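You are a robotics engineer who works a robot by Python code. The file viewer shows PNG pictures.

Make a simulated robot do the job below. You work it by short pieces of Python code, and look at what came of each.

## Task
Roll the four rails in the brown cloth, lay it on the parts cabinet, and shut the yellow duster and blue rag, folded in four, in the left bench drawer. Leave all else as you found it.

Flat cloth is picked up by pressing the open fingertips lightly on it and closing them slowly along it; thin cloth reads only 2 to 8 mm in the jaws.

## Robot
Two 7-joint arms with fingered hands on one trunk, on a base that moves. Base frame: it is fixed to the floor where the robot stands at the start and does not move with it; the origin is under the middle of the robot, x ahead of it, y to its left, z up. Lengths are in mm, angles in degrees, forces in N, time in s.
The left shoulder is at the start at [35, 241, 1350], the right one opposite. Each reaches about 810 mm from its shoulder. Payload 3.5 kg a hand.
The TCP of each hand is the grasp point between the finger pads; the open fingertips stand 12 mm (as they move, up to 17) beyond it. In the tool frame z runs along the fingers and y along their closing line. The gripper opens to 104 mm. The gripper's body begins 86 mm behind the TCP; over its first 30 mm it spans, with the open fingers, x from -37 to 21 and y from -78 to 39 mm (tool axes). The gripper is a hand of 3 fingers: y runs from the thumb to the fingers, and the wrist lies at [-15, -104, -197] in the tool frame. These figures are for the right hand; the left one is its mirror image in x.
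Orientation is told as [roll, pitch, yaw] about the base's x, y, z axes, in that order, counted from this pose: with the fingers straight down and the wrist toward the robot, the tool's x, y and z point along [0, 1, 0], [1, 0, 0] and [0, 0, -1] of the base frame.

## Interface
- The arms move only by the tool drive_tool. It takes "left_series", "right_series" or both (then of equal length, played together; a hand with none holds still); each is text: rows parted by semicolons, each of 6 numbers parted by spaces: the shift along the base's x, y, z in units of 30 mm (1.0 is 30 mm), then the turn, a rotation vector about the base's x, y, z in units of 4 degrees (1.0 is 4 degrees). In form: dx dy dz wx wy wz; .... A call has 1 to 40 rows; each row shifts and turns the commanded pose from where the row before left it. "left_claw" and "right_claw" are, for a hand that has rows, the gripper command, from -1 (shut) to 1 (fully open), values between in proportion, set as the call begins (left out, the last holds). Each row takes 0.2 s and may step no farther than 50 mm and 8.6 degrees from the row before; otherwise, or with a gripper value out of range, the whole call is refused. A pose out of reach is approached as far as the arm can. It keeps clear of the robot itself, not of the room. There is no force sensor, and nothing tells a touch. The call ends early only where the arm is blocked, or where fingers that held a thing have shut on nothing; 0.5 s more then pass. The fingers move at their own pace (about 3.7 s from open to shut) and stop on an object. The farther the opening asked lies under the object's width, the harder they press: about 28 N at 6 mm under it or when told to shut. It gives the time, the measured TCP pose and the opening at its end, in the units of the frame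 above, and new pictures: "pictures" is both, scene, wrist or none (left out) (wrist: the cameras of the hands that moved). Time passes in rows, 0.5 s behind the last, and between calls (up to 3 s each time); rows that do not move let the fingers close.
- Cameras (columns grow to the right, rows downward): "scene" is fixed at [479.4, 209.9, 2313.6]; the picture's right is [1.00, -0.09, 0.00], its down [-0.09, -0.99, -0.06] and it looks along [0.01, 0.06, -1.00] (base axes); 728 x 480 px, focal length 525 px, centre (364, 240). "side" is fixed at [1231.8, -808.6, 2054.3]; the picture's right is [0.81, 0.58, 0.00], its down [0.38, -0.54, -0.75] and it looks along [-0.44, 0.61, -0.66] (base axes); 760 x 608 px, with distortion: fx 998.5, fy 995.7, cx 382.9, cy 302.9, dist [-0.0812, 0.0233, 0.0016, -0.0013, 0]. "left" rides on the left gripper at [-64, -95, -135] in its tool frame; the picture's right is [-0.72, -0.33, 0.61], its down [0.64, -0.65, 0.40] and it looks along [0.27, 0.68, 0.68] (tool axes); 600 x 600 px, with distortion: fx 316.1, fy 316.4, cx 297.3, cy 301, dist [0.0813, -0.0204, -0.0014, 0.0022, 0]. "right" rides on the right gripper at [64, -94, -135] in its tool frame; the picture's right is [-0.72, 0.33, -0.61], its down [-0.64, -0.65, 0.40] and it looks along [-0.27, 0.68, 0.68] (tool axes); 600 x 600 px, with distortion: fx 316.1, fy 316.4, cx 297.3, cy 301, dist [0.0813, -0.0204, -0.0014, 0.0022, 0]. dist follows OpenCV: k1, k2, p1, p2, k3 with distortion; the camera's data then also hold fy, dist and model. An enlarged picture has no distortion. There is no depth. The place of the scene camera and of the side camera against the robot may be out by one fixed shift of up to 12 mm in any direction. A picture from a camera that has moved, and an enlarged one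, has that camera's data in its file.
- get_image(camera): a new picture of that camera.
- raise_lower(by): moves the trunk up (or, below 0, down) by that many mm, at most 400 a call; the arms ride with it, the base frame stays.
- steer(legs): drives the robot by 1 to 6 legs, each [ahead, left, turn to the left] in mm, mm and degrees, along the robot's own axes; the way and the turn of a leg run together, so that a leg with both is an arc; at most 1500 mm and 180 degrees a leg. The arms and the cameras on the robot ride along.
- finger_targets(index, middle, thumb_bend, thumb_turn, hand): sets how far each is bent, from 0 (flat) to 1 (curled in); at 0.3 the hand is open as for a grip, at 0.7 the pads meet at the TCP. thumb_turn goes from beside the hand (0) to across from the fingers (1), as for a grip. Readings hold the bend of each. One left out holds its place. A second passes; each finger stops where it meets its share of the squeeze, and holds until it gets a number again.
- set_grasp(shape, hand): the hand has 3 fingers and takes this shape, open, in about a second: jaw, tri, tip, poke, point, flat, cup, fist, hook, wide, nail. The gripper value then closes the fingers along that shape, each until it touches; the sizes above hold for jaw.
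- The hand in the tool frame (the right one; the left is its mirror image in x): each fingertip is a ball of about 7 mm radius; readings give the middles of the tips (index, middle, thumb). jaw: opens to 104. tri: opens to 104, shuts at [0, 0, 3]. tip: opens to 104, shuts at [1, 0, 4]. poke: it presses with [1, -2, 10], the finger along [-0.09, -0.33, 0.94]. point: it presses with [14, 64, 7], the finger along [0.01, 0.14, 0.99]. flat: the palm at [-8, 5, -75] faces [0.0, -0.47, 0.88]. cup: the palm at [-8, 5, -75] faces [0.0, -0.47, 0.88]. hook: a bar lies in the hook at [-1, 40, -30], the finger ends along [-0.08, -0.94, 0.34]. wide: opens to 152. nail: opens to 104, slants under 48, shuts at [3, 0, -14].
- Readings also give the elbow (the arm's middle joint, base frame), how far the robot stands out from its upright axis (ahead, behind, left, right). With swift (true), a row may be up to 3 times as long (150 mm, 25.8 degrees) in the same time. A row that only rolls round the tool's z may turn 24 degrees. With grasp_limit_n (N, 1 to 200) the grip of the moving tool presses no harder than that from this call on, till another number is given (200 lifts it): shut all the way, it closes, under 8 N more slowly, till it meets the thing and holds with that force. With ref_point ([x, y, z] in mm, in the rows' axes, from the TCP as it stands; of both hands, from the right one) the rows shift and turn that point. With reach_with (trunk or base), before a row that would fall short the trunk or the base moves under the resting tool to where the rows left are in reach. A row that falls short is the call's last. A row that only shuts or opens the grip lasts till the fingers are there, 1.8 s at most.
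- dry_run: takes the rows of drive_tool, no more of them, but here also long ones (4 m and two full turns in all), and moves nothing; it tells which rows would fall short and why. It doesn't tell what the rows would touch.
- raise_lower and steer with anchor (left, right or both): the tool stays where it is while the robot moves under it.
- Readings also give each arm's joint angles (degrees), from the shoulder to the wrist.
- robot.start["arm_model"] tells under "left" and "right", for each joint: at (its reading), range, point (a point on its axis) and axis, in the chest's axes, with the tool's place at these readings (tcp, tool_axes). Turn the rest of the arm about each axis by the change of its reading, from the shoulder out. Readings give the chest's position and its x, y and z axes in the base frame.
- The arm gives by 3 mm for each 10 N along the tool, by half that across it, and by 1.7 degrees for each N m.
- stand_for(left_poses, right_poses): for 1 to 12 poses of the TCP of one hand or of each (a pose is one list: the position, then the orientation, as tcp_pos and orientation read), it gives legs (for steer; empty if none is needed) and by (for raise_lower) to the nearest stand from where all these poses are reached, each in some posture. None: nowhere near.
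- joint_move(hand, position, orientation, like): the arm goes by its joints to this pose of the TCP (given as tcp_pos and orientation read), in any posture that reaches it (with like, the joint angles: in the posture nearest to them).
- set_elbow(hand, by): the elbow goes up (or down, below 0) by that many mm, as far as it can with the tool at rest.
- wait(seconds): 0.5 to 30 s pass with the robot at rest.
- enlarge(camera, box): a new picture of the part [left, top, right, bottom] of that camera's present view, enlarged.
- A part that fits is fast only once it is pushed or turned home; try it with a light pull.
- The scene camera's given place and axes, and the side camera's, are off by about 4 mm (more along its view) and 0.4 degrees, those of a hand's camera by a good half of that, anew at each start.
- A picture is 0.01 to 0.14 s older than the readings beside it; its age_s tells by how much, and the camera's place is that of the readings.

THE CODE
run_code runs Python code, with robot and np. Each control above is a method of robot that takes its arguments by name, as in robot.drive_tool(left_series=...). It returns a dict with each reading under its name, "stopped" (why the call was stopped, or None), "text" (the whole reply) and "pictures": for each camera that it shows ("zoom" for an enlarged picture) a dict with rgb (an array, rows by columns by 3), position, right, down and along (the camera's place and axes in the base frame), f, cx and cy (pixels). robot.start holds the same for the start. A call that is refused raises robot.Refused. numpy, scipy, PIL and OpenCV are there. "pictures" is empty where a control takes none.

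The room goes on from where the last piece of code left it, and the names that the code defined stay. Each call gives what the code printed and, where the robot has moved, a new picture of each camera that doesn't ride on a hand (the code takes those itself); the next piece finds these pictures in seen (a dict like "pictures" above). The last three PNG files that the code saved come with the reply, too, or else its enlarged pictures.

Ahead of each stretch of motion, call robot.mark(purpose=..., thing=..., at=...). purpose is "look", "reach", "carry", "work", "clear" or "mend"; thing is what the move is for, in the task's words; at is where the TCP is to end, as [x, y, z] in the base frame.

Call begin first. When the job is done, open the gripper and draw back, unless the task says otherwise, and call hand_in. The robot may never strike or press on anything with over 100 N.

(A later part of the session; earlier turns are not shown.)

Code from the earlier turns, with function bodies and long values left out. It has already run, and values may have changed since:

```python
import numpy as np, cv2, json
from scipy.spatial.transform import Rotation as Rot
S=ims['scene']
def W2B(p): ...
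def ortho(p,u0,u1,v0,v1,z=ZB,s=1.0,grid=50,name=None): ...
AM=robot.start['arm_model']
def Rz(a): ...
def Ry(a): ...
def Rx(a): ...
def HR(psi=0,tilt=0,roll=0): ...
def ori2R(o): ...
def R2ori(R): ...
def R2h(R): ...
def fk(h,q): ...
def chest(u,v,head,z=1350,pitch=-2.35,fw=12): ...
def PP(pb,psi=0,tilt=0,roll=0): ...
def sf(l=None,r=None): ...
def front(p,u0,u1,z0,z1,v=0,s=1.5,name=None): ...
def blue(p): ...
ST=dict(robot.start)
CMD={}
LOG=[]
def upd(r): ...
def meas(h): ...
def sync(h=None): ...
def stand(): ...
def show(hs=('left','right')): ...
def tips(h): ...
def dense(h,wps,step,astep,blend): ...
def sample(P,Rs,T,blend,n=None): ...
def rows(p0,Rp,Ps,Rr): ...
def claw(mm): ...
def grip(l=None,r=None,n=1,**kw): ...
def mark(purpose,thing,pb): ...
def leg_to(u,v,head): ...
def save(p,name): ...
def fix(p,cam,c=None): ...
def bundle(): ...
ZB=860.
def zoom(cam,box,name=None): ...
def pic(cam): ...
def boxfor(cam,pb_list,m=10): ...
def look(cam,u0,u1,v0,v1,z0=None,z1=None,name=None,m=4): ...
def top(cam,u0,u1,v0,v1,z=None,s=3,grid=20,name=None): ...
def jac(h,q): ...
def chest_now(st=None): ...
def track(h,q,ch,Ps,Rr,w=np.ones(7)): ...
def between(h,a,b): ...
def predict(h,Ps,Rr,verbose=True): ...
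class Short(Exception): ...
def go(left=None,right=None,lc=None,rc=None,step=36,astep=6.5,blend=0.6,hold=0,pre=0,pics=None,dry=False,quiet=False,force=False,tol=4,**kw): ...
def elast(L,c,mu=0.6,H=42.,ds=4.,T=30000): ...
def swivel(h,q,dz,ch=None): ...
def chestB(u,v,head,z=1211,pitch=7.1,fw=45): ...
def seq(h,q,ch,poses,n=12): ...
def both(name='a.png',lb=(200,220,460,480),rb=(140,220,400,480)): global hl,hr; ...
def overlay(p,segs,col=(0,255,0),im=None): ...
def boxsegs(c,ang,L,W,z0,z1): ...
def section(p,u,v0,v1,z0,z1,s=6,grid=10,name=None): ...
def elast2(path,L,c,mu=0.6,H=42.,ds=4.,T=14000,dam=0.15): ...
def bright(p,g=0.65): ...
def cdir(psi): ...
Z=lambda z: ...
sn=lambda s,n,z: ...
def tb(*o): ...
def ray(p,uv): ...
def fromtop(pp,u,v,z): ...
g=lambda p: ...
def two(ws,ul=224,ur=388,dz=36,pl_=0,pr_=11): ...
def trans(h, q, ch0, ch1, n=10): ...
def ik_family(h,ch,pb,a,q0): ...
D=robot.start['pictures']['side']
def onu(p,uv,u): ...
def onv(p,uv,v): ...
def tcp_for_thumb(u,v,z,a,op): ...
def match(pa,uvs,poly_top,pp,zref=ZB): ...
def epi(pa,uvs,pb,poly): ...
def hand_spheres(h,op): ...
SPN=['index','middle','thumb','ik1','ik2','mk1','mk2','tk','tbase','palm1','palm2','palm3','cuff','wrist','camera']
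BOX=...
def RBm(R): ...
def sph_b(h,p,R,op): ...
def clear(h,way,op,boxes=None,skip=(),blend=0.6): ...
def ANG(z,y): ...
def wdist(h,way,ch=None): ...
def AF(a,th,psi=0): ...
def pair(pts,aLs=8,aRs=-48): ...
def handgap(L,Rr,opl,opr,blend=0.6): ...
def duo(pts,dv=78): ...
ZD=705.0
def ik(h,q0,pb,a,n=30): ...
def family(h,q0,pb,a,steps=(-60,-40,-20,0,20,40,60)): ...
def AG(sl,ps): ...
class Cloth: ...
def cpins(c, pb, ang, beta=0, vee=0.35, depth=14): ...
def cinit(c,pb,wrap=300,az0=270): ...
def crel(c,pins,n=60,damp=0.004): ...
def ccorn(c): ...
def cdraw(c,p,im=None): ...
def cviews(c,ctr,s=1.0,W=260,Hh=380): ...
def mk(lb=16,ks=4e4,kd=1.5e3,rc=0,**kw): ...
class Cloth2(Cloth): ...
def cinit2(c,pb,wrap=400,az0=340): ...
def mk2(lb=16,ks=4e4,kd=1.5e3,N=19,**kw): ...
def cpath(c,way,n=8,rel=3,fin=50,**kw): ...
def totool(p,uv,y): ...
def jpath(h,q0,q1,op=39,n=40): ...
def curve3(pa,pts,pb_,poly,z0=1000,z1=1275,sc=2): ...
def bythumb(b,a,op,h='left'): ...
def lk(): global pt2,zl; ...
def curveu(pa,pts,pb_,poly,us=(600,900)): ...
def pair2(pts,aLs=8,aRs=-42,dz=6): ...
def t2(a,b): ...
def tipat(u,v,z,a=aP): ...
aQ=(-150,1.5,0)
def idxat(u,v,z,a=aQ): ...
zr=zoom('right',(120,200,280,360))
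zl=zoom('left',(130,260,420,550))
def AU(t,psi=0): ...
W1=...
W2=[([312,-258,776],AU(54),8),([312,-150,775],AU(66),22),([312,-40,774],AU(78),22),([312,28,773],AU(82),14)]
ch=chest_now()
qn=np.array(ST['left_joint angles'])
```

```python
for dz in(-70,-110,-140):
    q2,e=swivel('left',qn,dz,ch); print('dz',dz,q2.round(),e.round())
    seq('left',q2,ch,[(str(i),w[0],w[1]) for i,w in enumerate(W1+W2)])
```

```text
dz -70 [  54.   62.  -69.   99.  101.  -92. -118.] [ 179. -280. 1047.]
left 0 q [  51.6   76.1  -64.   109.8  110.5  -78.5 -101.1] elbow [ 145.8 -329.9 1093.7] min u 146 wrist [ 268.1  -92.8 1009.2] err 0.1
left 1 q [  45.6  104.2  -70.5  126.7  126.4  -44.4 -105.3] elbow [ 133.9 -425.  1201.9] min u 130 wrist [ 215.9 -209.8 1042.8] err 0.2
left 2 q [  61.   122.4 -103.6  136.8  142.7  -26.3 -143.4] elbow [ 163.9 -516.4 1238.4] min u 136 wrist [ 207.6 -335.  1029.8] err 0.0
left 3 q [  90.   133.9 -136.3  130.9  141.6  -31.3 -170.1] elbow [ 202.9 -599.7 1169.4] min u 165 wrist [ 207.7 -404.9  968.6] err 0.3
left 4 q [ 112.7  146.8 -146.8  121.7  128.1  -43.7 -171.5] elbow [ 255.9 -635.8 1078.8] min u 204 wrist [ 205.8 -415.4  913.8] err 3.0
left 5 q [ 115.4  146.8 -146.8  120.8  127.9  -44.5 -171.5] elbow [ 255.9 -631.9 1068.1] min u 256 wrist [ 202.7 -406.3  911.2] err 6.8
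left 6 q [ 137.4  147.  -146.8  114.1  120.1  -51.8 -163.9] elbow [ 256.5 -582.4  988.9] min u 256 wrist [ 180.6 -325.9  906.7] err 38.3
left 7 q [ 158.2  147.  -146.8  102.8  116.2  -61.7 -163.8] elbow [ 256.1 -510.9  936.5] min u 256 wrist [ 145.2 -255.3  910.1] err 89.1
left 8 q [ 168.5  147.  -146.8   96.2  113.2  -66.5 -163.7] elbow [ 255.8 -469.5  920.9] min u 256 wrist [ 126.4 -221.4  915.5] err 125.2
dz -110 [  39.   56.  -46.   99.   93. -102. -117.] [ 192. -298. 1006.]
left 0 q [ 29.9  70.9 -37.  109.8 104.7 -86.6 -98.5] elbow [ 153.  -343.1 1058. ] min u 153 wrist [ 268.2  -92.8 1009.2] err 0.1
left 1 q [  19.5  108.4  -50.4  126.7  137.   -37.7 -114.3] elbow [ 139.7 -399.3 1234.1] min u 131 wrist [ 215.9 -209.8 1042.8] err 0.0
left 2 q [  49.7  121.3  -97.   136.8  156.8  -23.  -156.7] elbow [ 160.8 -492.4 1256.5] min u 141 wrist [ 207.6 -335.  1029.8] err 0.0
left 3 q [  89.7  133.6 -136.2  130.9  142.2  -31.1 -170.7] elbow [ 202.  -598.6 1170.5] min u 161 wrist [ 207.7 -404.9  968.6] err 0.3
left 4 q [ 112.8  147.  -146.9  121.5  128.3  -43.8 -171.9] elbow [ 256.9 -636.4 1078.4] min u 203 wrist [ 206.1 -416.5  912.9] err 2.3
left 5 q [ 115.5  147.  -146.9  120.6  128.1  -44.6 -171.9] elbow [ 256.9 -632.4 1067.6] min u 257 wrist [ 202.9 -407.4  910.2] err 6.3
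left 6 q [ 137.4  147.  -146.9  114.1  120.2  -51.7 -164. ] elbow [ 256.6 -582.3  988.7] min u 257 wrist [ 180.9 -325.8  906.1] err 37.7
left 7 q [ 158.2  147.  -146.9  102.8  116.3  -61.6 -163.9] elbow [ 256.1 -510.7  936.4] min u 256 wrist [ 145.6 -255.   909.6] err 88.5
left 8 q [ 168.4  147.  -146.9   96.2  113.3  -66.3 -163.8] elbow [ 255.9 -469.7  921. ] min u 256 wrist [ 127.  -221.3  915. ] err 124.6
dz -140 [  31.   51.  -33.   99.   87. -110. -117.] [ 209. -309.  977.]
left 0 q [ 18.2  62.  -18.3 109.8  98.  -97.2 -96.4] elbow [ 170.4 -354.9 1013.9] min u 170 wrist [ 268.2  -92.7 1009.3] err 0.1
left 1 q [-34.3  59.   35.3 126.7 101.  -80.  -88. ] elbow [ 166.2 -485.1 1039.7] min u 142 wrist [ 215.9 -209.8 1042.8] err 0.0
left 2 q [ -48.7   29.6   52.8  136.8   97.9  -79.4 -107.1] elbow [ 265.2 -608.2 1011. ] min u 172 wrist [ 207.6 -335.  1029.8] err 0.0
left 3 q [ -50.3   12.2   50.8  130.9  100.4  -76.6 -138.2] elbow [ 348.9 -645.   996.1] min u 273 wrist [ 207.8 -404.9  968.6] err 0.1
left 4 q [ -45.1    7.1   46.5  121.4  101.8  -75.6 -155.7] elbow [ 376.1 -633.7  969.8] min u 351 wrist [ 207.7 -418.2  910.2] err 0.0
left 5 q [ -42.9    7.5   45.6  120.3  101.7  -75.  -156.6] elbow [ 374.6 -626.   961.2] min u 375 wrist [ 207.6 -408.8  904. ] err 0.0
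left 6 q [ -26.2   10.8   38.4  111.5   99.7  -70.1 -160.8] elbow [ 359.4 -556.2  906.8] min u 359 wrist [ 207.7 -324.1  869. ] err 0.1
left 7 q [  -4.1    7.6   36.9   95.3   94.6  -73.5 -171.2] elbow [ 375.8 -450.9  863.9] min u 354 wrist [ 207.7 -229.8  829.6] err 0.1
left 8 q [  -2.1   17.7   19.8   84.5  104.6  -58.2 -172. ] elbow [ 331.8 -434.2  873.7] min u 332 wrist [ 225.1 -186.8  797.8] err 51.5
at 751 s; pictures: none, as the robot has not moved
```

```python
def AP(t,roll=0):
    # fingers forward by t from vertical; rolled about the fingers (negative: thumb to the left)
    t=np.radians(t); z=np.array([0,np.sin(t),-np.cos(t)]); y=np.array([0,np.cos(t),np.sin(t)])
    return ANG(z,Rot.from_rotvec(-z*np.radians(roll)).apply(y))
for rl,U in((0,312),(-25,312)):
    W1=[([352,-150,825],(-130,0,0),24),([345,-150,880],(-75,15,0)),([330,-190,880],AP(48,rl-15)),([U,-275,868],AP(56,rl)),([U,-285,800],AP(58,rl)),([U,-274,738],AP(60,rl),18)]
    W2=[([U,-258,737],AP(60,rl),8),([U,-120,737],AP(62,rl),22),([U,28,737],AP(66,rl),14)]
    print('roll',rl); clear('left',W1,0); wdist('left',W1+W2); print(go(left=W1+W2,dry=True,astep=8))
    clear('left',W1+W2,0,boxes={'slab':BOX['slab'],'handle':((376,-298,750),(508,-250,766))})
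    seq('left',qn,ch,[(str(i),w[0],w[1]) for i,w in enumerate(W1+W2)])
```

```text
roll 0
left {'slab': (48.6, 'cuff', [356.0, -152.0, 766.0]), 'dfront': (9.5, 'index', [312.0, -274.0, 738.0]), 'dfloor': (43.2, 'thumb', [312.0, -274.0, 738.0])}
wrist-shoulder 262 25 502
47 rows: ['every row is in reach']
left pred elbow end [ 256.  -513.2  937.8] leftmost [ 130.2 -394.3 1146.7] lowest z 938 q end [ 157.5  147.  -146.6  102.1  131.8  -32.2  -90.5] err 183.7
True
left {'slab': (23.9, 'mk2', [312.0, 14.0, 737.0]), 'handle': (12.4, 'camera', [312.0, -123.0, 737.0])}
left 0 q [  97.1   72.5 -113.6  107.8  119.9  -72.5 -107.4] elbow [ 152.4 -289.3 1141.2] min u 152 wrist [ 281.6  -71.4 1022.2] err 0.0
left 1 q [  97.7   99.1 -111.7  117.9  136.   -49.8  -86.1] elbow [ 131.  -426.6 1147.8] min u 130 wrist [ 194.4 -174.8 1043.5] err 0.0
left 2 q [ 115.3  146.6 -146.4  138.8  164.   -10.5 -146.1] elbow [ 255.1 -631.4 1068.7] min u 134 wrist [ 263.7 -371.9  964.3] err 21.1
left 3 q [ 112.9  146.6 -147.   129.8  164.   -21.1 -145.1] elbow [ 255.3 -635.  1078.1] min u 255 wrist [ 234.2 -395.6  934.7] err 76.8
left 4 q [ 118.2  146.6 -147.   115.5  164.   -34.5 -127.4] elbow [ 255.2 -626.7 1057. ] min u 255 wrist [ 185.8 -407.1  897.9] err 87.2
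left 5 q [ 119.3  146.6 -147.   106.7  164.   -42.6 -131.1] elbow [ 255.2 -624.7 1052.8] min u 255 wrist [ 158.1 -428.5  878.5] err 93.5
left 6 q [ 121.7  146.6 -147.   106.7  164.   -41.4 -128.7] elbow [ 255.2 -620.1 1043.5] min u 255 wrist [ 157.8 -416.9  877.6] err 99.3
left 7 q [ 131.3  146.6 -147.   112.4  164.   -28.8 -126.1] elbow [ 255.1 -598.1 1009.2] min u 255 wrist [ 175.3 -355.4  895. ] err 127.9
left 8 q [ 156.3  146.6 -147.   103.2  133.   -30.7  -91.2] elbow [ 254.5 -517.1  941. ] min u 255 wrist [ 146.2 -261.3  907.6] err 182.8
roll -25
left {'slab': (48.5, 'cuff', [356.0, -152.0, 766.0]), 'dfront': (7.5, 'middle', [312.0, -274.0, 738.0]), 'dfloor': (43.2, 'thumb', [312.0, -274.0, 738.0])}
wrist-shoulder 269 24 505
45 rows: ['every row is in reach']
left pred elbow end [ 253.2 -488.4  929.1] leftmost [ 130.2 -394.4 1146.7] lowest z 929 q end [ 163.7  146.4 -146.4   94.5  128.9  -49.  -111.8] err 170.2
True
left {'slab': (20.4, 'mk2', [312.0, 15.0, 737.0]), 'handle': (36.5, 'ik2', [312.0, -230.0, 737.0])}
left 0 q [  97.1   72.5 -113.6  107.8  119.9  -72.5 -107.4] elbow [ 152.4 -289.3 1141.2] min u 152 wrist [ 281.6  -71.4 1022.2] err 0.0
left 1 q [  97.7   99.1 -111.7  117.9  136.   -49.8  -86.1] elbow [ 131.  -426.6 1147.8] min u 130 wrist [ 194.4 -174.8 1043.5] err 0.0
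left 2 q [ 111.8  146.  -145.1  136.5  164.   -21.1 -153.4] elbow [ 252.2 -634.5 1083.7] min u 133 wrist [ 251.4 -383.6  959.7] err 0.1
left 3 q [ 112.8  147.  -143.3  124.3  164.   -37.  -144.3] elbow [ 255.7 -635.7 1079.3] min u 256 wrist [ 203.3 -404.2  931.2] err 60.2
left 4 q [ 116.4  147.  -146.4  111.5  164.   -48.7 -148.5] elbow [ 256.7 -630.8 1064. ] min u 256 wrist [ 171.4 -428.3  890.8] err 61.2
left 5 q [ 117.2  147.  -146.4  105.2  164.   -53.6 -151.8] elbow [ 256.7 -629.4 1060.7] min u 257 wrist [ 152.2 -444.7  878.3] err 87.8
left 6 q [ 117.3  147.  -146.4  106.7  164.   -51.5 -152.6] elbow [ 256.7 -629.4 1060.6] min u 257 wrist [ 156.6 -439.7  880.9] err 89.1
left 7 q [ 137.   147.  -146.4  107.2  151.7  -41.4 -132.2] elbow [ 256.4 -583.4  990.1] min u 256 wrist [ 157.4 -342.9  886.8] err 118.2
left 8 q [ 164.8  147.  -146.4   93.1  128.5  -50.5 -112.4] elbow [ 255.8 -484.4  925.7] min u 256 wrist [ 117.2 -243.3  894.4] err 167.6
at 751 s; pictures: scene, side
```

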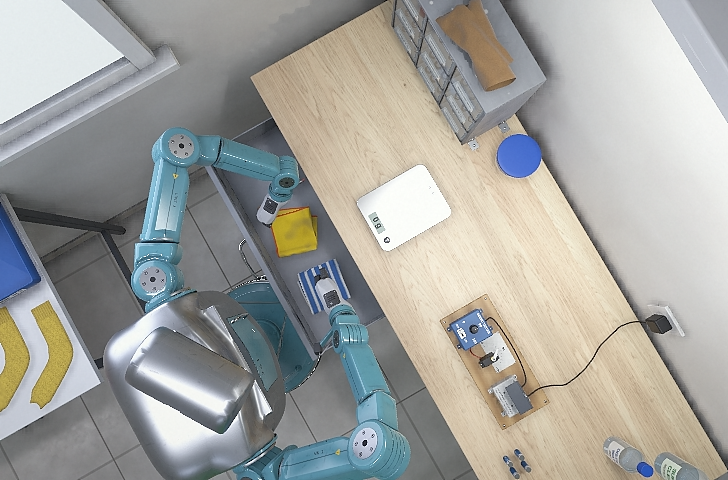

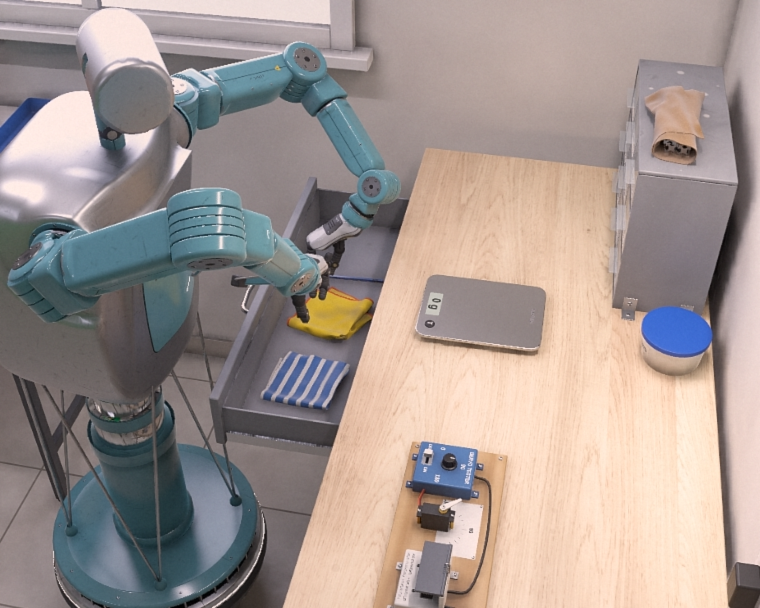

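```python
rg=np.array(AM['left']['range']); rng=np.random.default_rng(0)
def jclear(h,q0,q1,op=0,n=30):
    best=(1e9,); umin=1e9; vmin=1e9; P=[]
    for t in np.linspace(0,1,n):
        q=q0*(1-t)+q1*t; p,R,J,ps_=jac(h,q); pb=W2B(ch[0]+ch[1]@p); C,rad=sph_b(h,pb,ch[1]@R,op); e=W2B(ch[0]+ch[1]@ps_[3]); P.append(pb)
        umin=min(umin,e[0]-55,(C[:,0]-rad).min()); vmin=min(vmin,e[1]-55)
        for k,(lo,hi) in {**BOX,'trunk':((470,-600,780),(880,-285,1300))}.items():
            d=(np.linalg.norm(np.maximum(0,np.maximum(np.array(lo)-C,C-np.array(hi))),axis=1)-rad); i=d.argmin()
            if d[i]<best[0]: best=(round(float(d[i])),k,SPN[i],round(float(t),2))
    P=np.array(P); return best,round(umin),round(vmin),round(np.linalg.norm(np.diff(P,axis=0),axis=1).sum())
lift=([352,-150,850],(-140,0,0))
ql_=track('left',qn,ch,*sample(*dense('left',[lift],36,6.5,.6),.6,10))[-1][0]; print(ql_.round())
for rl in(-20,-45):
    hi_=([312,-280,850],AP(58,rl)); rest=[([312,-274,740],AP(60,rl)),([312,-120,737],AP(62,rl)),([312,34,737],AP(66,rl))]
    sols=[]
    for k in range(120):
        q,e,er=ik('left',rng.uniform(rg[:,0],rg[:,1])*0.7+0.3*np.array([0,40,0,100,0,0,0]),*hi_)
        if er<0.2 and (q>rg[:,0]+6).all() and (q<rg[:,1]-6).all() and not any(np.abs(q-s).max()<18 for s in sols): sols.append(q)
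    for q in sorted(sols,key=lambda q:np.abs(q-ql_).max()):
        P_=np.array([hi_[0]]+[w[0] for w in rest],float); Ps,Rs=sample(P_,[HR(*hi_[1])]+[HR(*w[1]) for w in rest],np.array([0,8,16,24.]),0); o=track('left',q,ch,Ps,Rs); Q=np.array([x[0] for x in o])
        print(rl,q.round(),'elbow',W2B(ch[0]+ch[1]@jac('left',q)[3][3]).round(),'dq',round(np.abs(q-ql_).max()),jclear('left',ql_,q),'margin',round(min((Q-rg[:,0]).min(),(rg[:,1]-Q).min())),'err %.1f'%max(x[2] for x in o))
```

```text
[ 101.   71. -113.  109.  120.  -80. -111.]
-20 [ -56.   -4.   41.  119.  149.  -59. -138.] elbow [ 438. -668. 1010.] dq 156 ((-13, 'dfront', 'wrist', 0.79), 101, -723, 822) margin 12 err 0.0
-20 [-58.  -1.  38. 119. -27.  57.  38.] elbow [ 423. -673. 1021.] dq 158 ((-16, 'dfront', 'camera', 0.79), 101, -728, 900) margin 10 err 0.0
-20 [-41. -17.  56. 119. -49.  72.  59.] elbow [ 499. -621.  958.] dq 170 ((-9, 'slab', 'tk', 0.21), 101, -676, 1153) margin 6 err 0.0
-20 [-37.  86. -60. 119.  67.  99. -53.] elbow [ 134. -429. 1115.] dq 179 ((-35, 'dfront', 'palm3', 0.52), 79, -484, 402) margin 18 err 0.0
-20 [-16.  86. -82. 119.  67. 100. -54.] elbow [ 134. -422. 1113.] dq 180 ((-35, 'dfront', 'palm3', 0.55), 79, -477, 396) margin 16 err 0.3
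-20 [  16.   86. -115.  119.   68.  102.  -54.] elbow [ 134. -412. 1110.] dq 182 ((-35, 'dfront', 'palm3', 0.55), 79, -467, 389) margin 8 err 0.0
-20 [  24.   86. -125.  119. -111. -103.  125.] elbow [ 134. -408. 1108.] dq 237 ((-30, 'dfront', 'palm2', 0.55), 58, -463, 587) margin 4 err 0.0
-20 [   7.   86. -106.  119. -112. -102.  126.] elbow [ 134. -415. 1111.] dq 237 ((-30, 'dfront', 'palm2', 0.52), 62, -470, 583) margin 11 err 0.0
-20 [ -14.   86.  -85.  119. -112. -100.  126.] elbow [ 134. -421. 1113.] dq 238 ((-34, 'dfront', 'palm3', 0.52), 66, -476, 582) margin 15 err 0.3
-20 [ -60.   84.  -36.  119. -115.  -96.  128.] elbow [ 135. -441. 1119.] dq 240 ((-35, 'dfront', 'palm3', 0.45), 74, -496, 587) margin 9 err 0.0
-20 [128.  95. 136. 119.  66.  97. -52.] elbow [ 134. -436. 1117.] dq 248 ((36, 'dfront', 'thumb', 1.0), 76, -492, 2810) margin 0 err 127.4
-45 [ -54.    0.   47.  121.  136.  -67. -144.] elbow [ 413. -663. 1004.] dq 159 ((-18, 'dfront', 'camera', 0.76), 101, -718, 757) margin 13 err 0.0
-45 [-60.   7.  41. 121. -35.  60.  27.] elbow [ 381. -674. 1033.] dq 161 ((-23, 'dfront', 'camera', 0.79), 101, -729, 857) margin 8 err 0.0
-45 [  24.   95. -119.  121.   60.   87.  -66.] elbow [ 130. -419. 1156.] dq 167 ((-35, 'dfront', 'palm3', 0.55), 75, -474, 371) margin 20 err 0.0
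-45 [ -1.  94. -96. 121.  61.  89. -67.] elbow [ 130. -408. 1153.] dq 169 ((-35, 'dfront', 'palm3', 0.52), 75, -464, 380) margin 26 err 0.0
-45 [-34.  95. -64. 121.  63.  91. -69.] elbow [ 130. -396. 1149.] dq 171 ((-35, 'dfront', 'palm3', 0.48), 75, -460, 392) margin 25 err 0.0
-45 [-53.  96. -47. 121.  64.  94. -70.] elbow [ 131. -385. 1145.] dq 174 ((-35, 'dfront', 'palm3', 0.48), 75, -459, 400) margin 14 err 0.0
-45 [ -36.  -13.   63.  121.  121.  -85. -129.] elbow [ 475. -607.  938.] dq 176 ((-8, 'dfront', 'camera', 0.83), 101, -662, 803) margin 10 err 0.0
-45 [-39. -11.  60. 121. -57.  82.  49.] elbow [ 467. -617.  947.] dq 177 ((-10, 'slab', 'tk', 0.17), 101, -672, 1166) margin 12 err 0.0
-45 [ -31.   95.  -67.  121. -117.  -91.  111.] elbow [ 130. -397. 1150.] dq 237 ((-30, 'dfront', 'palm2', 0.41), 44, -460, 639) margin 24 err 0.0
-45 [   3.   94.  -99.  121. -119.  -89.  113.] elbow [ 130. -410. 1153.] dq 239 ((-30, 'dfront', 'palm2', 0.55), 48, -465, 619) margin 25 err 0.0
-45 [133.  84. 128. 121.  64.  93. -69.] elbow [ 130. -389. 1147.] dq 240 ((36, 'dfront', 'thumb', 1.0), 75, -449, 2771) margin 0 err 156.9
at 751 s; pictures: none, as the robot has not moved
```

```python
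U=318; rl=-22
W1=[([352,-150,825],(-130,0,0),26),([345,-150,880],(-75,15,0)),([332,-195,882],AP(50,rl-15)),([U,-280,872],AP(60,rl)),([U,-292,805],AP(66,rl)),([U,-280,748],AP(70,rl),20)]
W2=[([U,-258,748],AP(70,rl),8),([U,-120,748],AP(70,rl),22),([U,24,748],AP(72,rl),14)]
clear('left',W1,0); wdist('left',W1+W2)
clear('left',W1+W2,0,boxes={'slab':BOX['slab']}); clear('left',W1,0,boxes={'handle':((376,-298,750),(508,-250,766))})
a={'left_series':'; '.join(rows(*CMD['left'],*sample(*dense('left',W1+W2,36,8,.6),.6,40)))}
print(robot.dry_run(**a)['text'][:600])
n1=len(sample(*dense('left',W1,36,8,.6),.6)[0]); print(n1, robot.dry_run(left_series='; '.join(rows(*CMD['left'],*sample(*dense('left',W1,36,8,.6),.6))))['text'][:600])
```

```text
left {'slab': (48.5, 'cuff', [356.0, -152.0, 766.0]), 'dfront': (15.1, 'middle', [318.0, -280.0, 748.0]), 'dfloor': (49.9, 'middle', [356.0, -152.0, 766.0])}
wrist-shoulder 269 24 512
left {'slab': (12.2, 'mk2', [318.0, 18.0, 748.0])}
left {'handle': (35.3, 'ik2', [318.0, -280.0, 748.0])}
every row is in reach
left fingertips at the last pose, as now bent (base frame): [[371.0, 501.0, 751.0], [318.0, 497.0, 763.0], [362.0, 509.0, 738.0]]
26 every row is in reach
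left fingertips at the last pose, as now bent (base frame): [[94.0, 377.0, 752.0], [41.0, 373.0, 765.0], [84.0, 384.0, 738.0]]
at 751 s; pictures: scene, side
```

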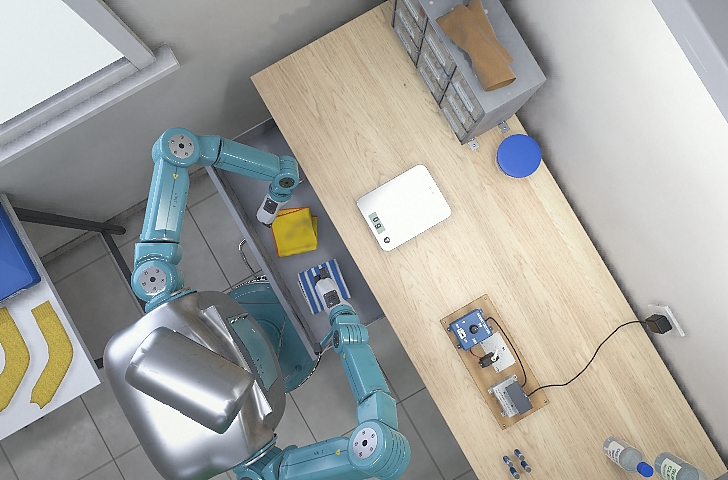

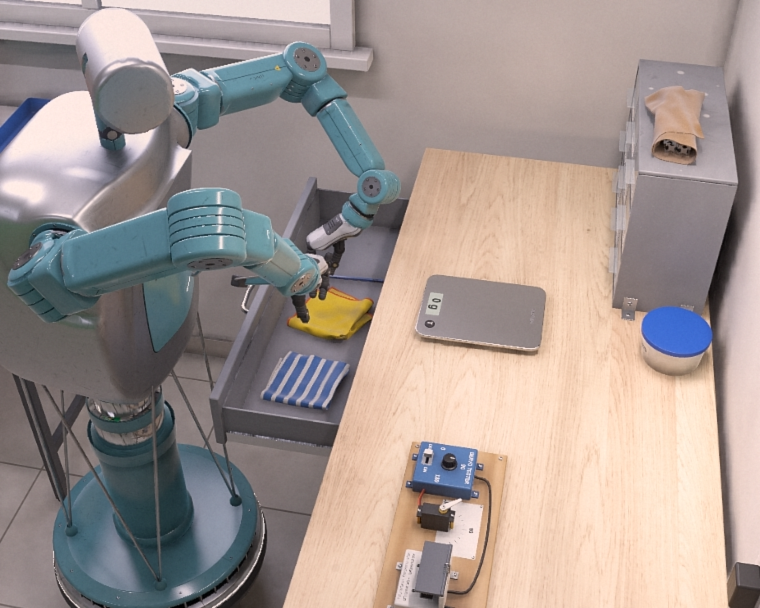

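```python
mark('reach','left bench drawer: front',[U,-262,748])
go(left=W1,astep=8,lc=-1)
print(ST['left_bend'],ST['left_fingertips'],tips('left'))
im,pp=top('scene',260,740,-260,-10,z=712,s=2.5,name='t.png')
pr=look('side',330,700,-220,-40,705,730,'s.png')
hl=pic('left'); hr=pic('right'); save(np.hstack([g(hl),g(hr)]),'a.png')
```

```text
left tcp [ 318.  -280.2  748.8] ang [-49.8  60.7  46.1] open 0.0 elbow [ 425. -605.  933.] q [ -36.7   -1.4   35.8   84.   151.2  -81.8 -158.4] err [-0.  -0.2  0.8]
stand [ 672.7 -479.1    0.4] chest [ 673.4 -421.3 1162. ] t 758.5 stopped None
[0.71, 0.93, 1.0, 1.0] [[-3.3, -0.1, 3.2], [9.0, -3.6, -46.9], [-6.2, -3.6, -40.9]] [[ 321.  -277.7  746.5]
 [ 308.4 -324.3  764.7]
 [ 322.5 -320.6  757.4]]
at 759 s; pictures: scene, side, t.png, s.png, a.png
```

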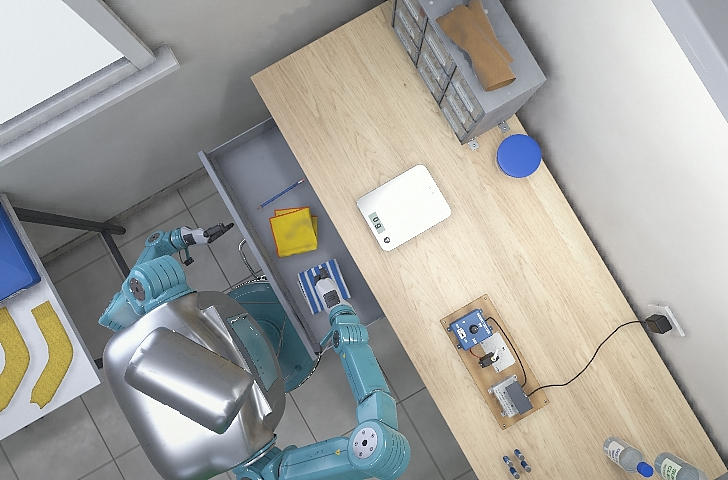

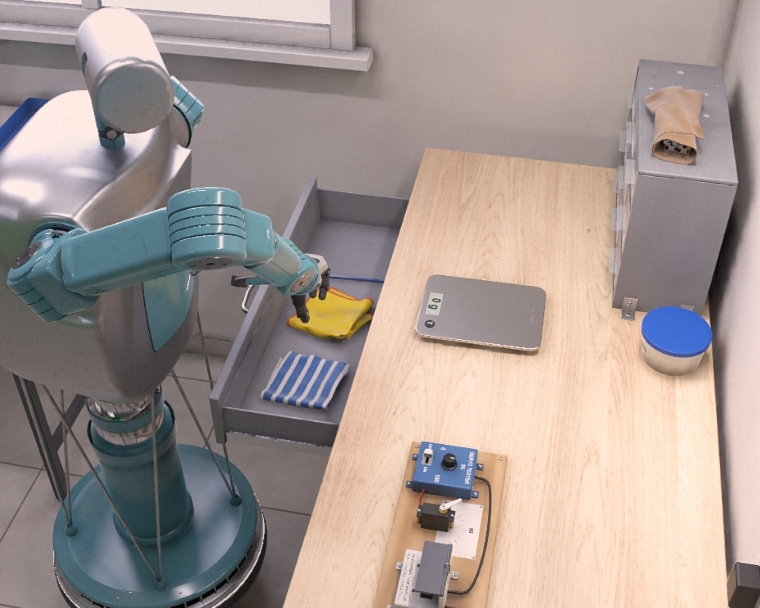

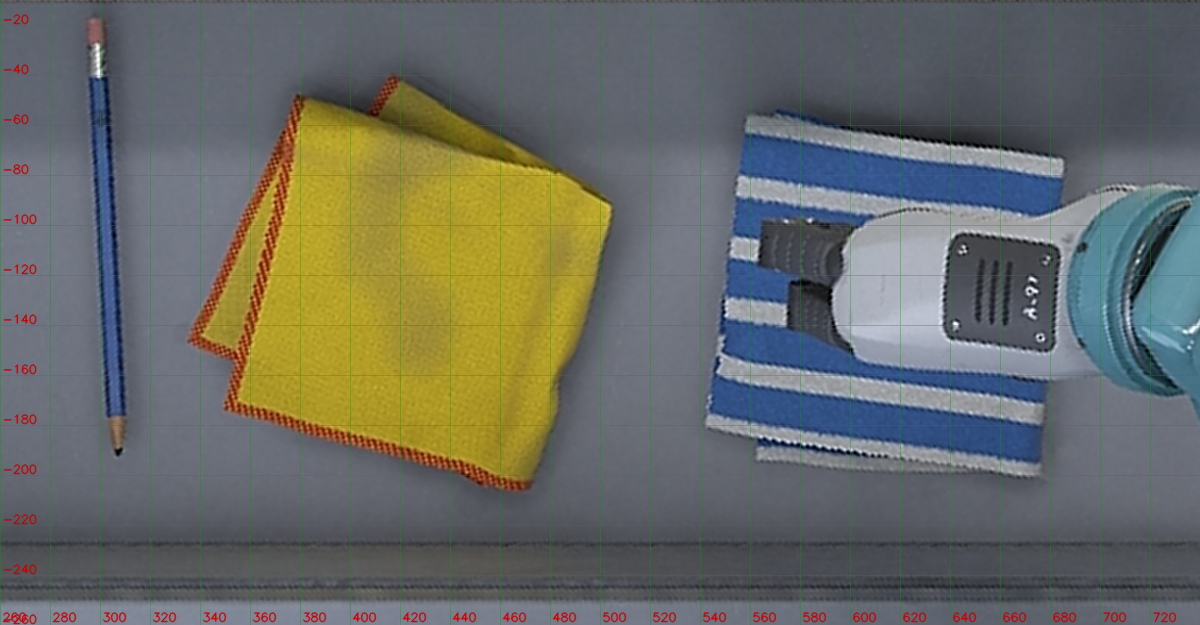

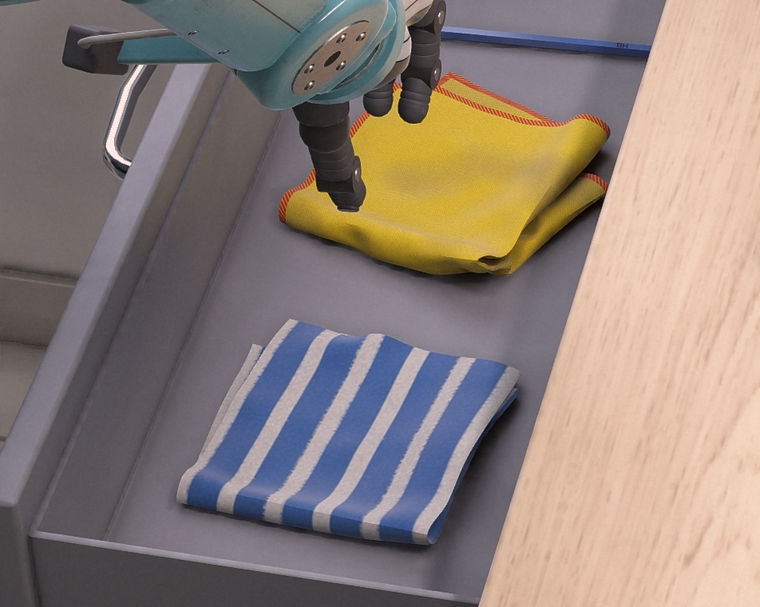

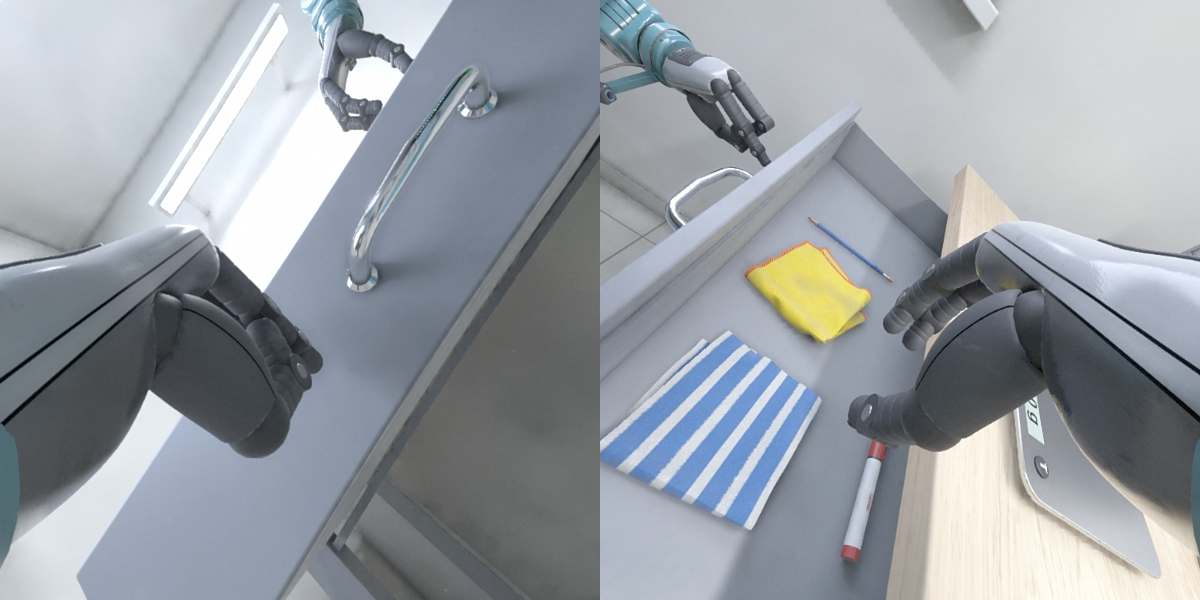

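```python
W2=[([U,-255,748],AP(70,rl),8),([U,-225,748],AP(70,rl),14),([U,-40,747],AP(70,rl),22),([U,5,746],AP(70,rl),14),([U,28,746],AP(70,rl),7)]
clear('left',W2,0,boxes={'slab':BOX['slab']})
mark('work','left bench drawer: shut',[U,36,746])
go(left=W2,tol=8)
print(ST['left_bend'],ST['left_fingertips'],tips('left')[0])
hl=pic('left'); hr=pic('right'); save(np.hstack([g(hl),g(hr)]),'a.png')
```

```text
left {'slab': (13.3, 'mk2', [318.0, 28.0, 746.0])}
left tcp [318.3  28.2 746.8] ang [-49.6  60.6  45.8] open 0.0 elbow [ 390.  -402.7  858. ] q [   4.8    5.6   26.5   69.8  134.8  -55.5 -151.4] err [0.3 0.2 0.8]
stand [ 672.7 -479.     0.4] chest [ 673.4 -421.2 1161.5] t 763.3 stopped None
[0.7, 0.93, 1.0, 1.0] [[-2.2, 2.0, 3.9], [9.0, -3.6, -46.9], [-6.2, -3.6, -40.9]] [321.   32.2 746.4]
at 763 s; pictures: scene, side, a.png
```

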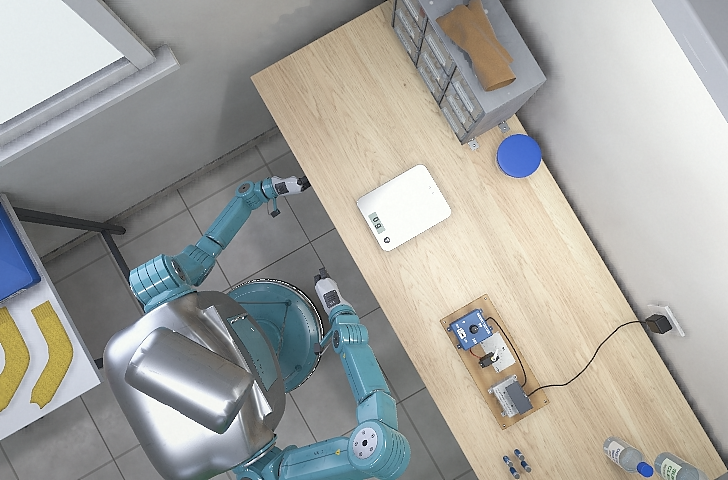

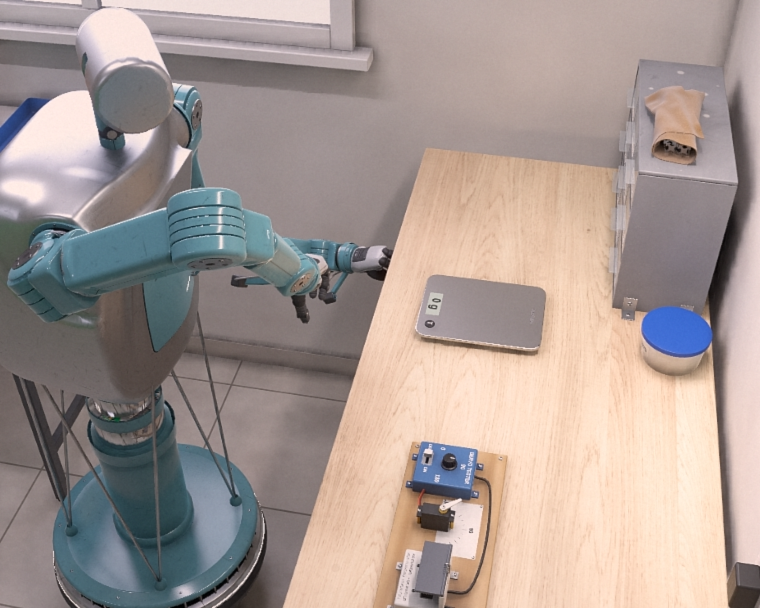

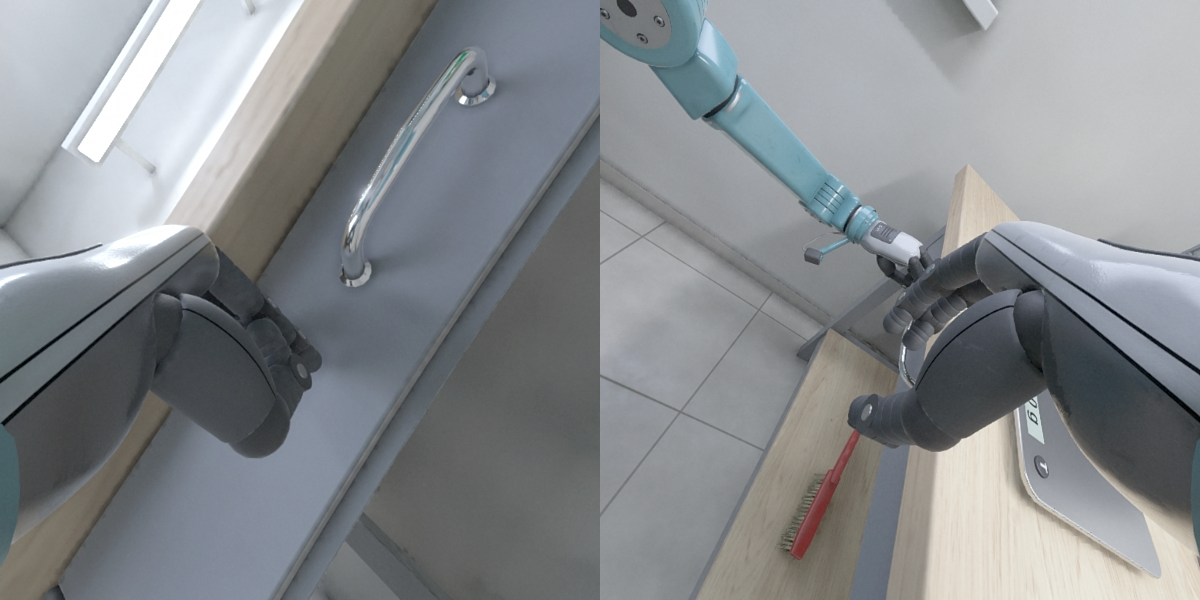

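```python
for v in(39,45,50): print(v,(onv(hl,(355,273),v)+[0,0,ZB]).round(1),(onv(hl,(476,91),v)+[0,0,ZB]).round(1))
z0=zoom('left',(270,220,420,400))
go(left=[([U,38,746],AP(70,rl),4)],tol=9)
print(ST['left_bend'],ST['left_fingertips'][0],tips('left')[0])
hl=pic('left'); z1=zoom('left',(270,220,420,400)); save(np.hstack([g(z0),g(z1)]),'a.png'); save(g(hl),'b.png')
```

```text
39 [378.3  39.  754.7] [502.3  39.  754.4]
45 [379.4  45.  757. ] [507.6  45.  756.7]
50 [380.4  50.  759. ] [512.   50.  758.6]
left tcp [318.   36.7 747.2] ang [-49.8  60.7  45.9] open 0.0 elbow [ 389.6 -393.8  859. ] q [   6.4    5.9   26.4   68.2  134.4  -55.5 -151.5] err [ 0.  -1.3  1.2]
stand [ 672.7 -479.1    0.4] chest [ 673.6 -421.6 1161.5] t 764.6 stopped None
[0.71, 0.93, 1.0, 1.0] [-1.7, -0.1, 2.7] [319.6  39.  745.6]
at 765 s; pictures: scene, side, a.png, b.png
```

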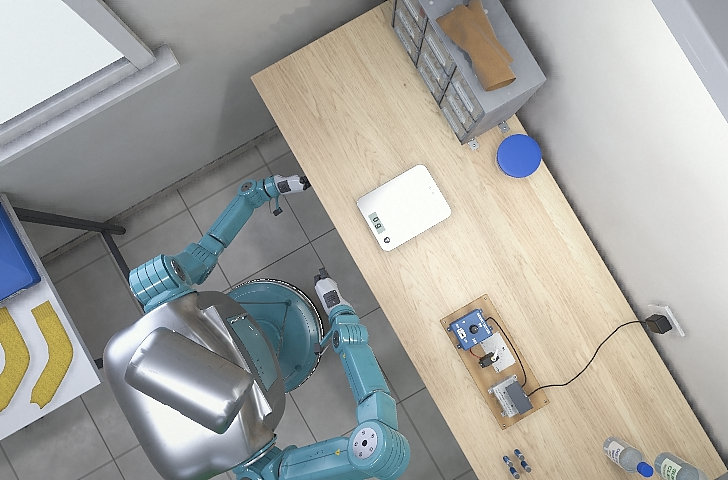

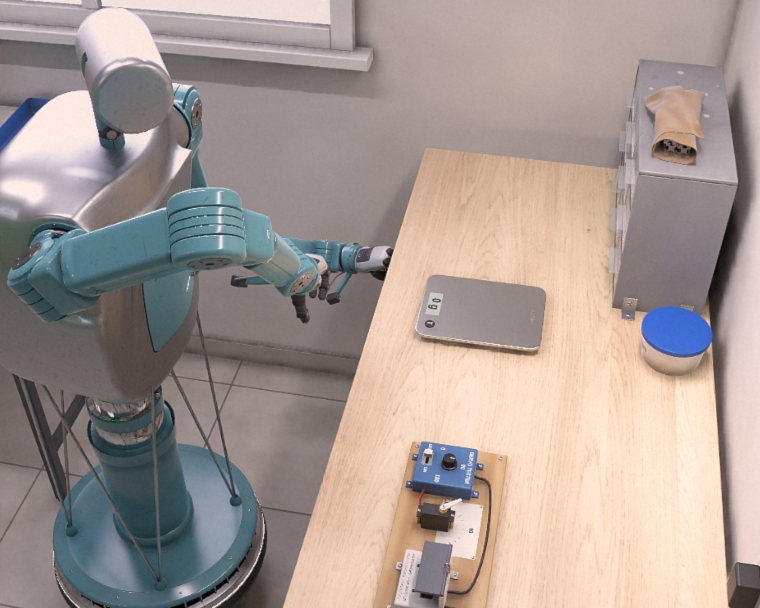

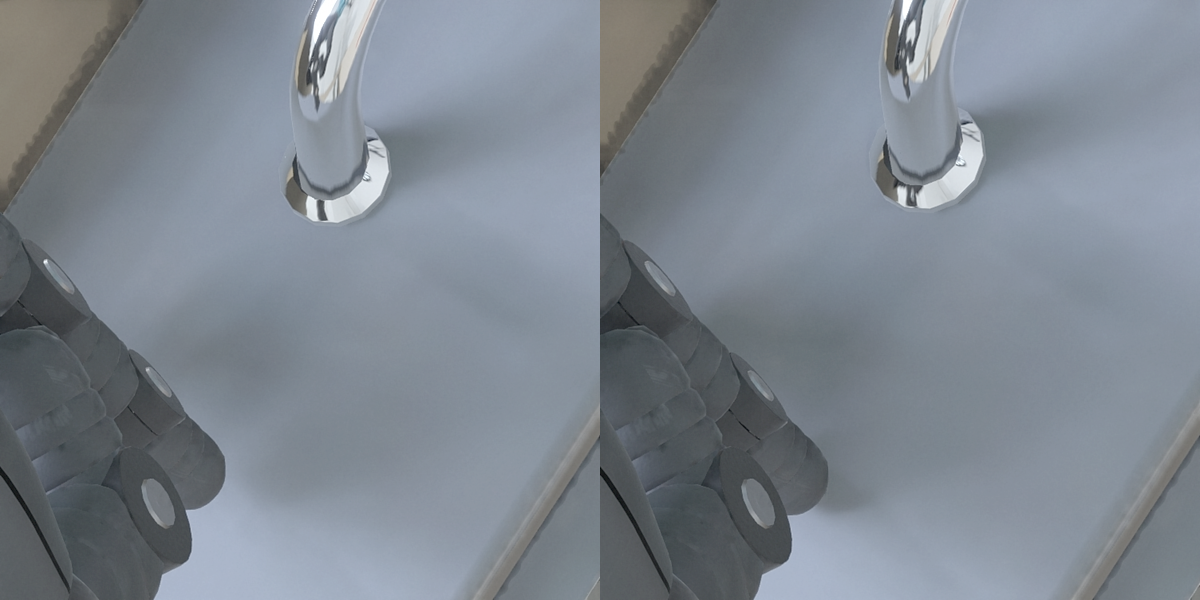

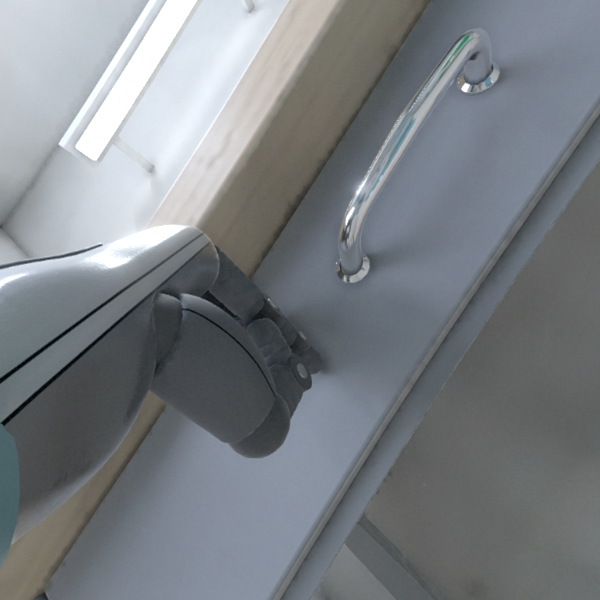

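```python
print((onv(hl,(352,269),45)+[0,0,ZB]).round(1),(onv(hl,(479,78),45)+[0,0,ZB]).round(1))
L=[([U,0,746],AP(70,rl),16),([U,-90,755],AP(68,rl),30),([U+5,-170,820],AP(62,rl),32)]
Rr=[([700,-125,945],(75,12,0),24),([790,-140,960],(60,20,0),24)]
clear('left',L,0,boxes={'slab':BOX['slab']}); clear('right',Rr,104,boxes={'slab':BOX['slab']}); wdist('left',L); wdist('right',Rr)
mark('clear','left bench drawer',L[-1][0])
if go(left=L,right=Rr,dry=True):
    go(left=L,right=Rr,rc=1)
    r=robot.set_grasp(shape='jaw',hand='left'); upd(r); show()
    hl=pic('left'); hr=pic('right'); save(np.hstack([g(hl),g(hr)]),'a.png')
```

```text
[378.9  45.  757.1] [507.5  45.  756.7]
left {'slab': (13.3, 'mk2', [318.0, 17.0, 746.0])}
right {}
wrist-shoulder 365 59 514
wrist-shoulder 199 59 342
11 rows: ['right hand would fall short: row 8, 9, 10 (row 8: joint 3, 4 at its end (1 is at the shoulder); short by 20.0 mm and 4.0 degrees; the last pose is in reach with the trunk moved by 100.0 mm; with reach_with the robot looks for a place from which the rows are in reach)']
left pred elbow end [ 420.2 -602.   929.7] leftmost [ 389.6 -396.7  858.5] lowest z 858 q end [ -36.    -0.4   33.8  114.   136.6  -50.1 -135.5] err 0.3
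right pred elbow end [1178.6 -272.1 1230.6] leftmost [ 948.  -140.8 1310.7] lowest z 1231 q end [ 138.8   64.5 -147.   143.3   38.5  -10.4   50.2] err 31.6
at 765 s; pictures: scene, side
```

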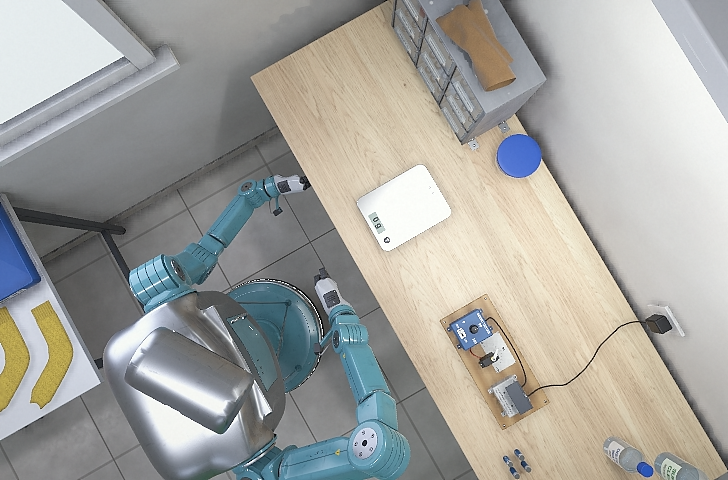

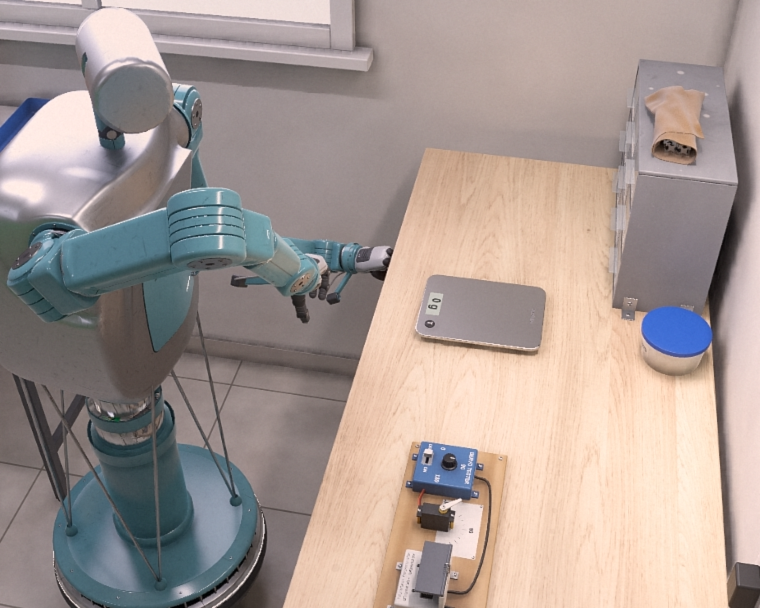

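```python
Rr=[(CMD['right'][0],None)]
if go(left=L,right=Rr,dry=True):
    go(left=L,right=Rr,rc=1)
    r=robot.set_grasp(shape='jaw',hand='left'); upd(r); show()
    hl=pic('left'); hr=pic('right'); save(np.hstack([g(hl),g(hr)]),'a.png')
    s1=pic('scene'); d1=pic('side')
    save(np.hstack([S['rgb'],s1['rgb']]),'b.png'); save(np.hstack([D['rgb'],d1['rgb']]),'c.png')
```

```text
11 rows: ['every row is in reach']
left pred elbow end [ 420.2 -602.   929.7] leftmost [ 389.6 -396.7  858.5] lowest z 858 q end [ -36.    -0.4   33.8  114.   136.6  -50.1 -135.5] err 0.3
right pred elbow end [ 944.2 -138.9 1308.3] leftmost [ 944.2 -138.9 1308.3] lowest z 1308 q end [ 133.5    9.7 -137.9  119.4  -35.7   -2.   145.5] err 0.0
left tcp [ 323.2 -170.   820.6] ang [-40.6  55.2  35. ] open 0.0 elbow [ 415.5 -603.9  932. ] q [ -36.6    0.4   33.   113.9  138.3  -49.4 -136.8] err [ 0.2 -0.   0.6]
right tcp [ 631.1 -105.3  918.9] ang [84.8  6.2 -0.1] open 97.0 elbow [ 944.6 -138.2 1308. ] q [ 133.4    9.8 -138.2  119.8  -35.9   -2.7  145.4] err [ 1.1 -0.3 -1.1]
stand [ 672.7 -479.1    0.4] chest [ 673.4 -421.3 1161.8] t 767.1 stopped None
left tcp [ 322.9 -169.9  820.7] ang [-40.7  55.2  35.1] open 95.4 elbow [ 415.5 -603.9  932. ] q [ -36.6    0.5   33.1  113.8  138.3  -49.4 -136.8] err [-0.1  0.1  0.7]
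right tcp [ 631.1 -105.4  918.9] ang [84.9  6.2 -0.1] open 97.0 elbow [ 944.6 -138.2 1308. ] q [ 133.4    9.8 -138.2  119.8  -35.8   -2.8  145.4] err [ 1.1 -0.4 -1.1]
stand [ 672.7 -479.1    0.4] chest [ 673.4 -421.3 1161.9] t 768.1 stopped None
at 770 s; pictures: scene, side, a.png, b.png, c.png
```

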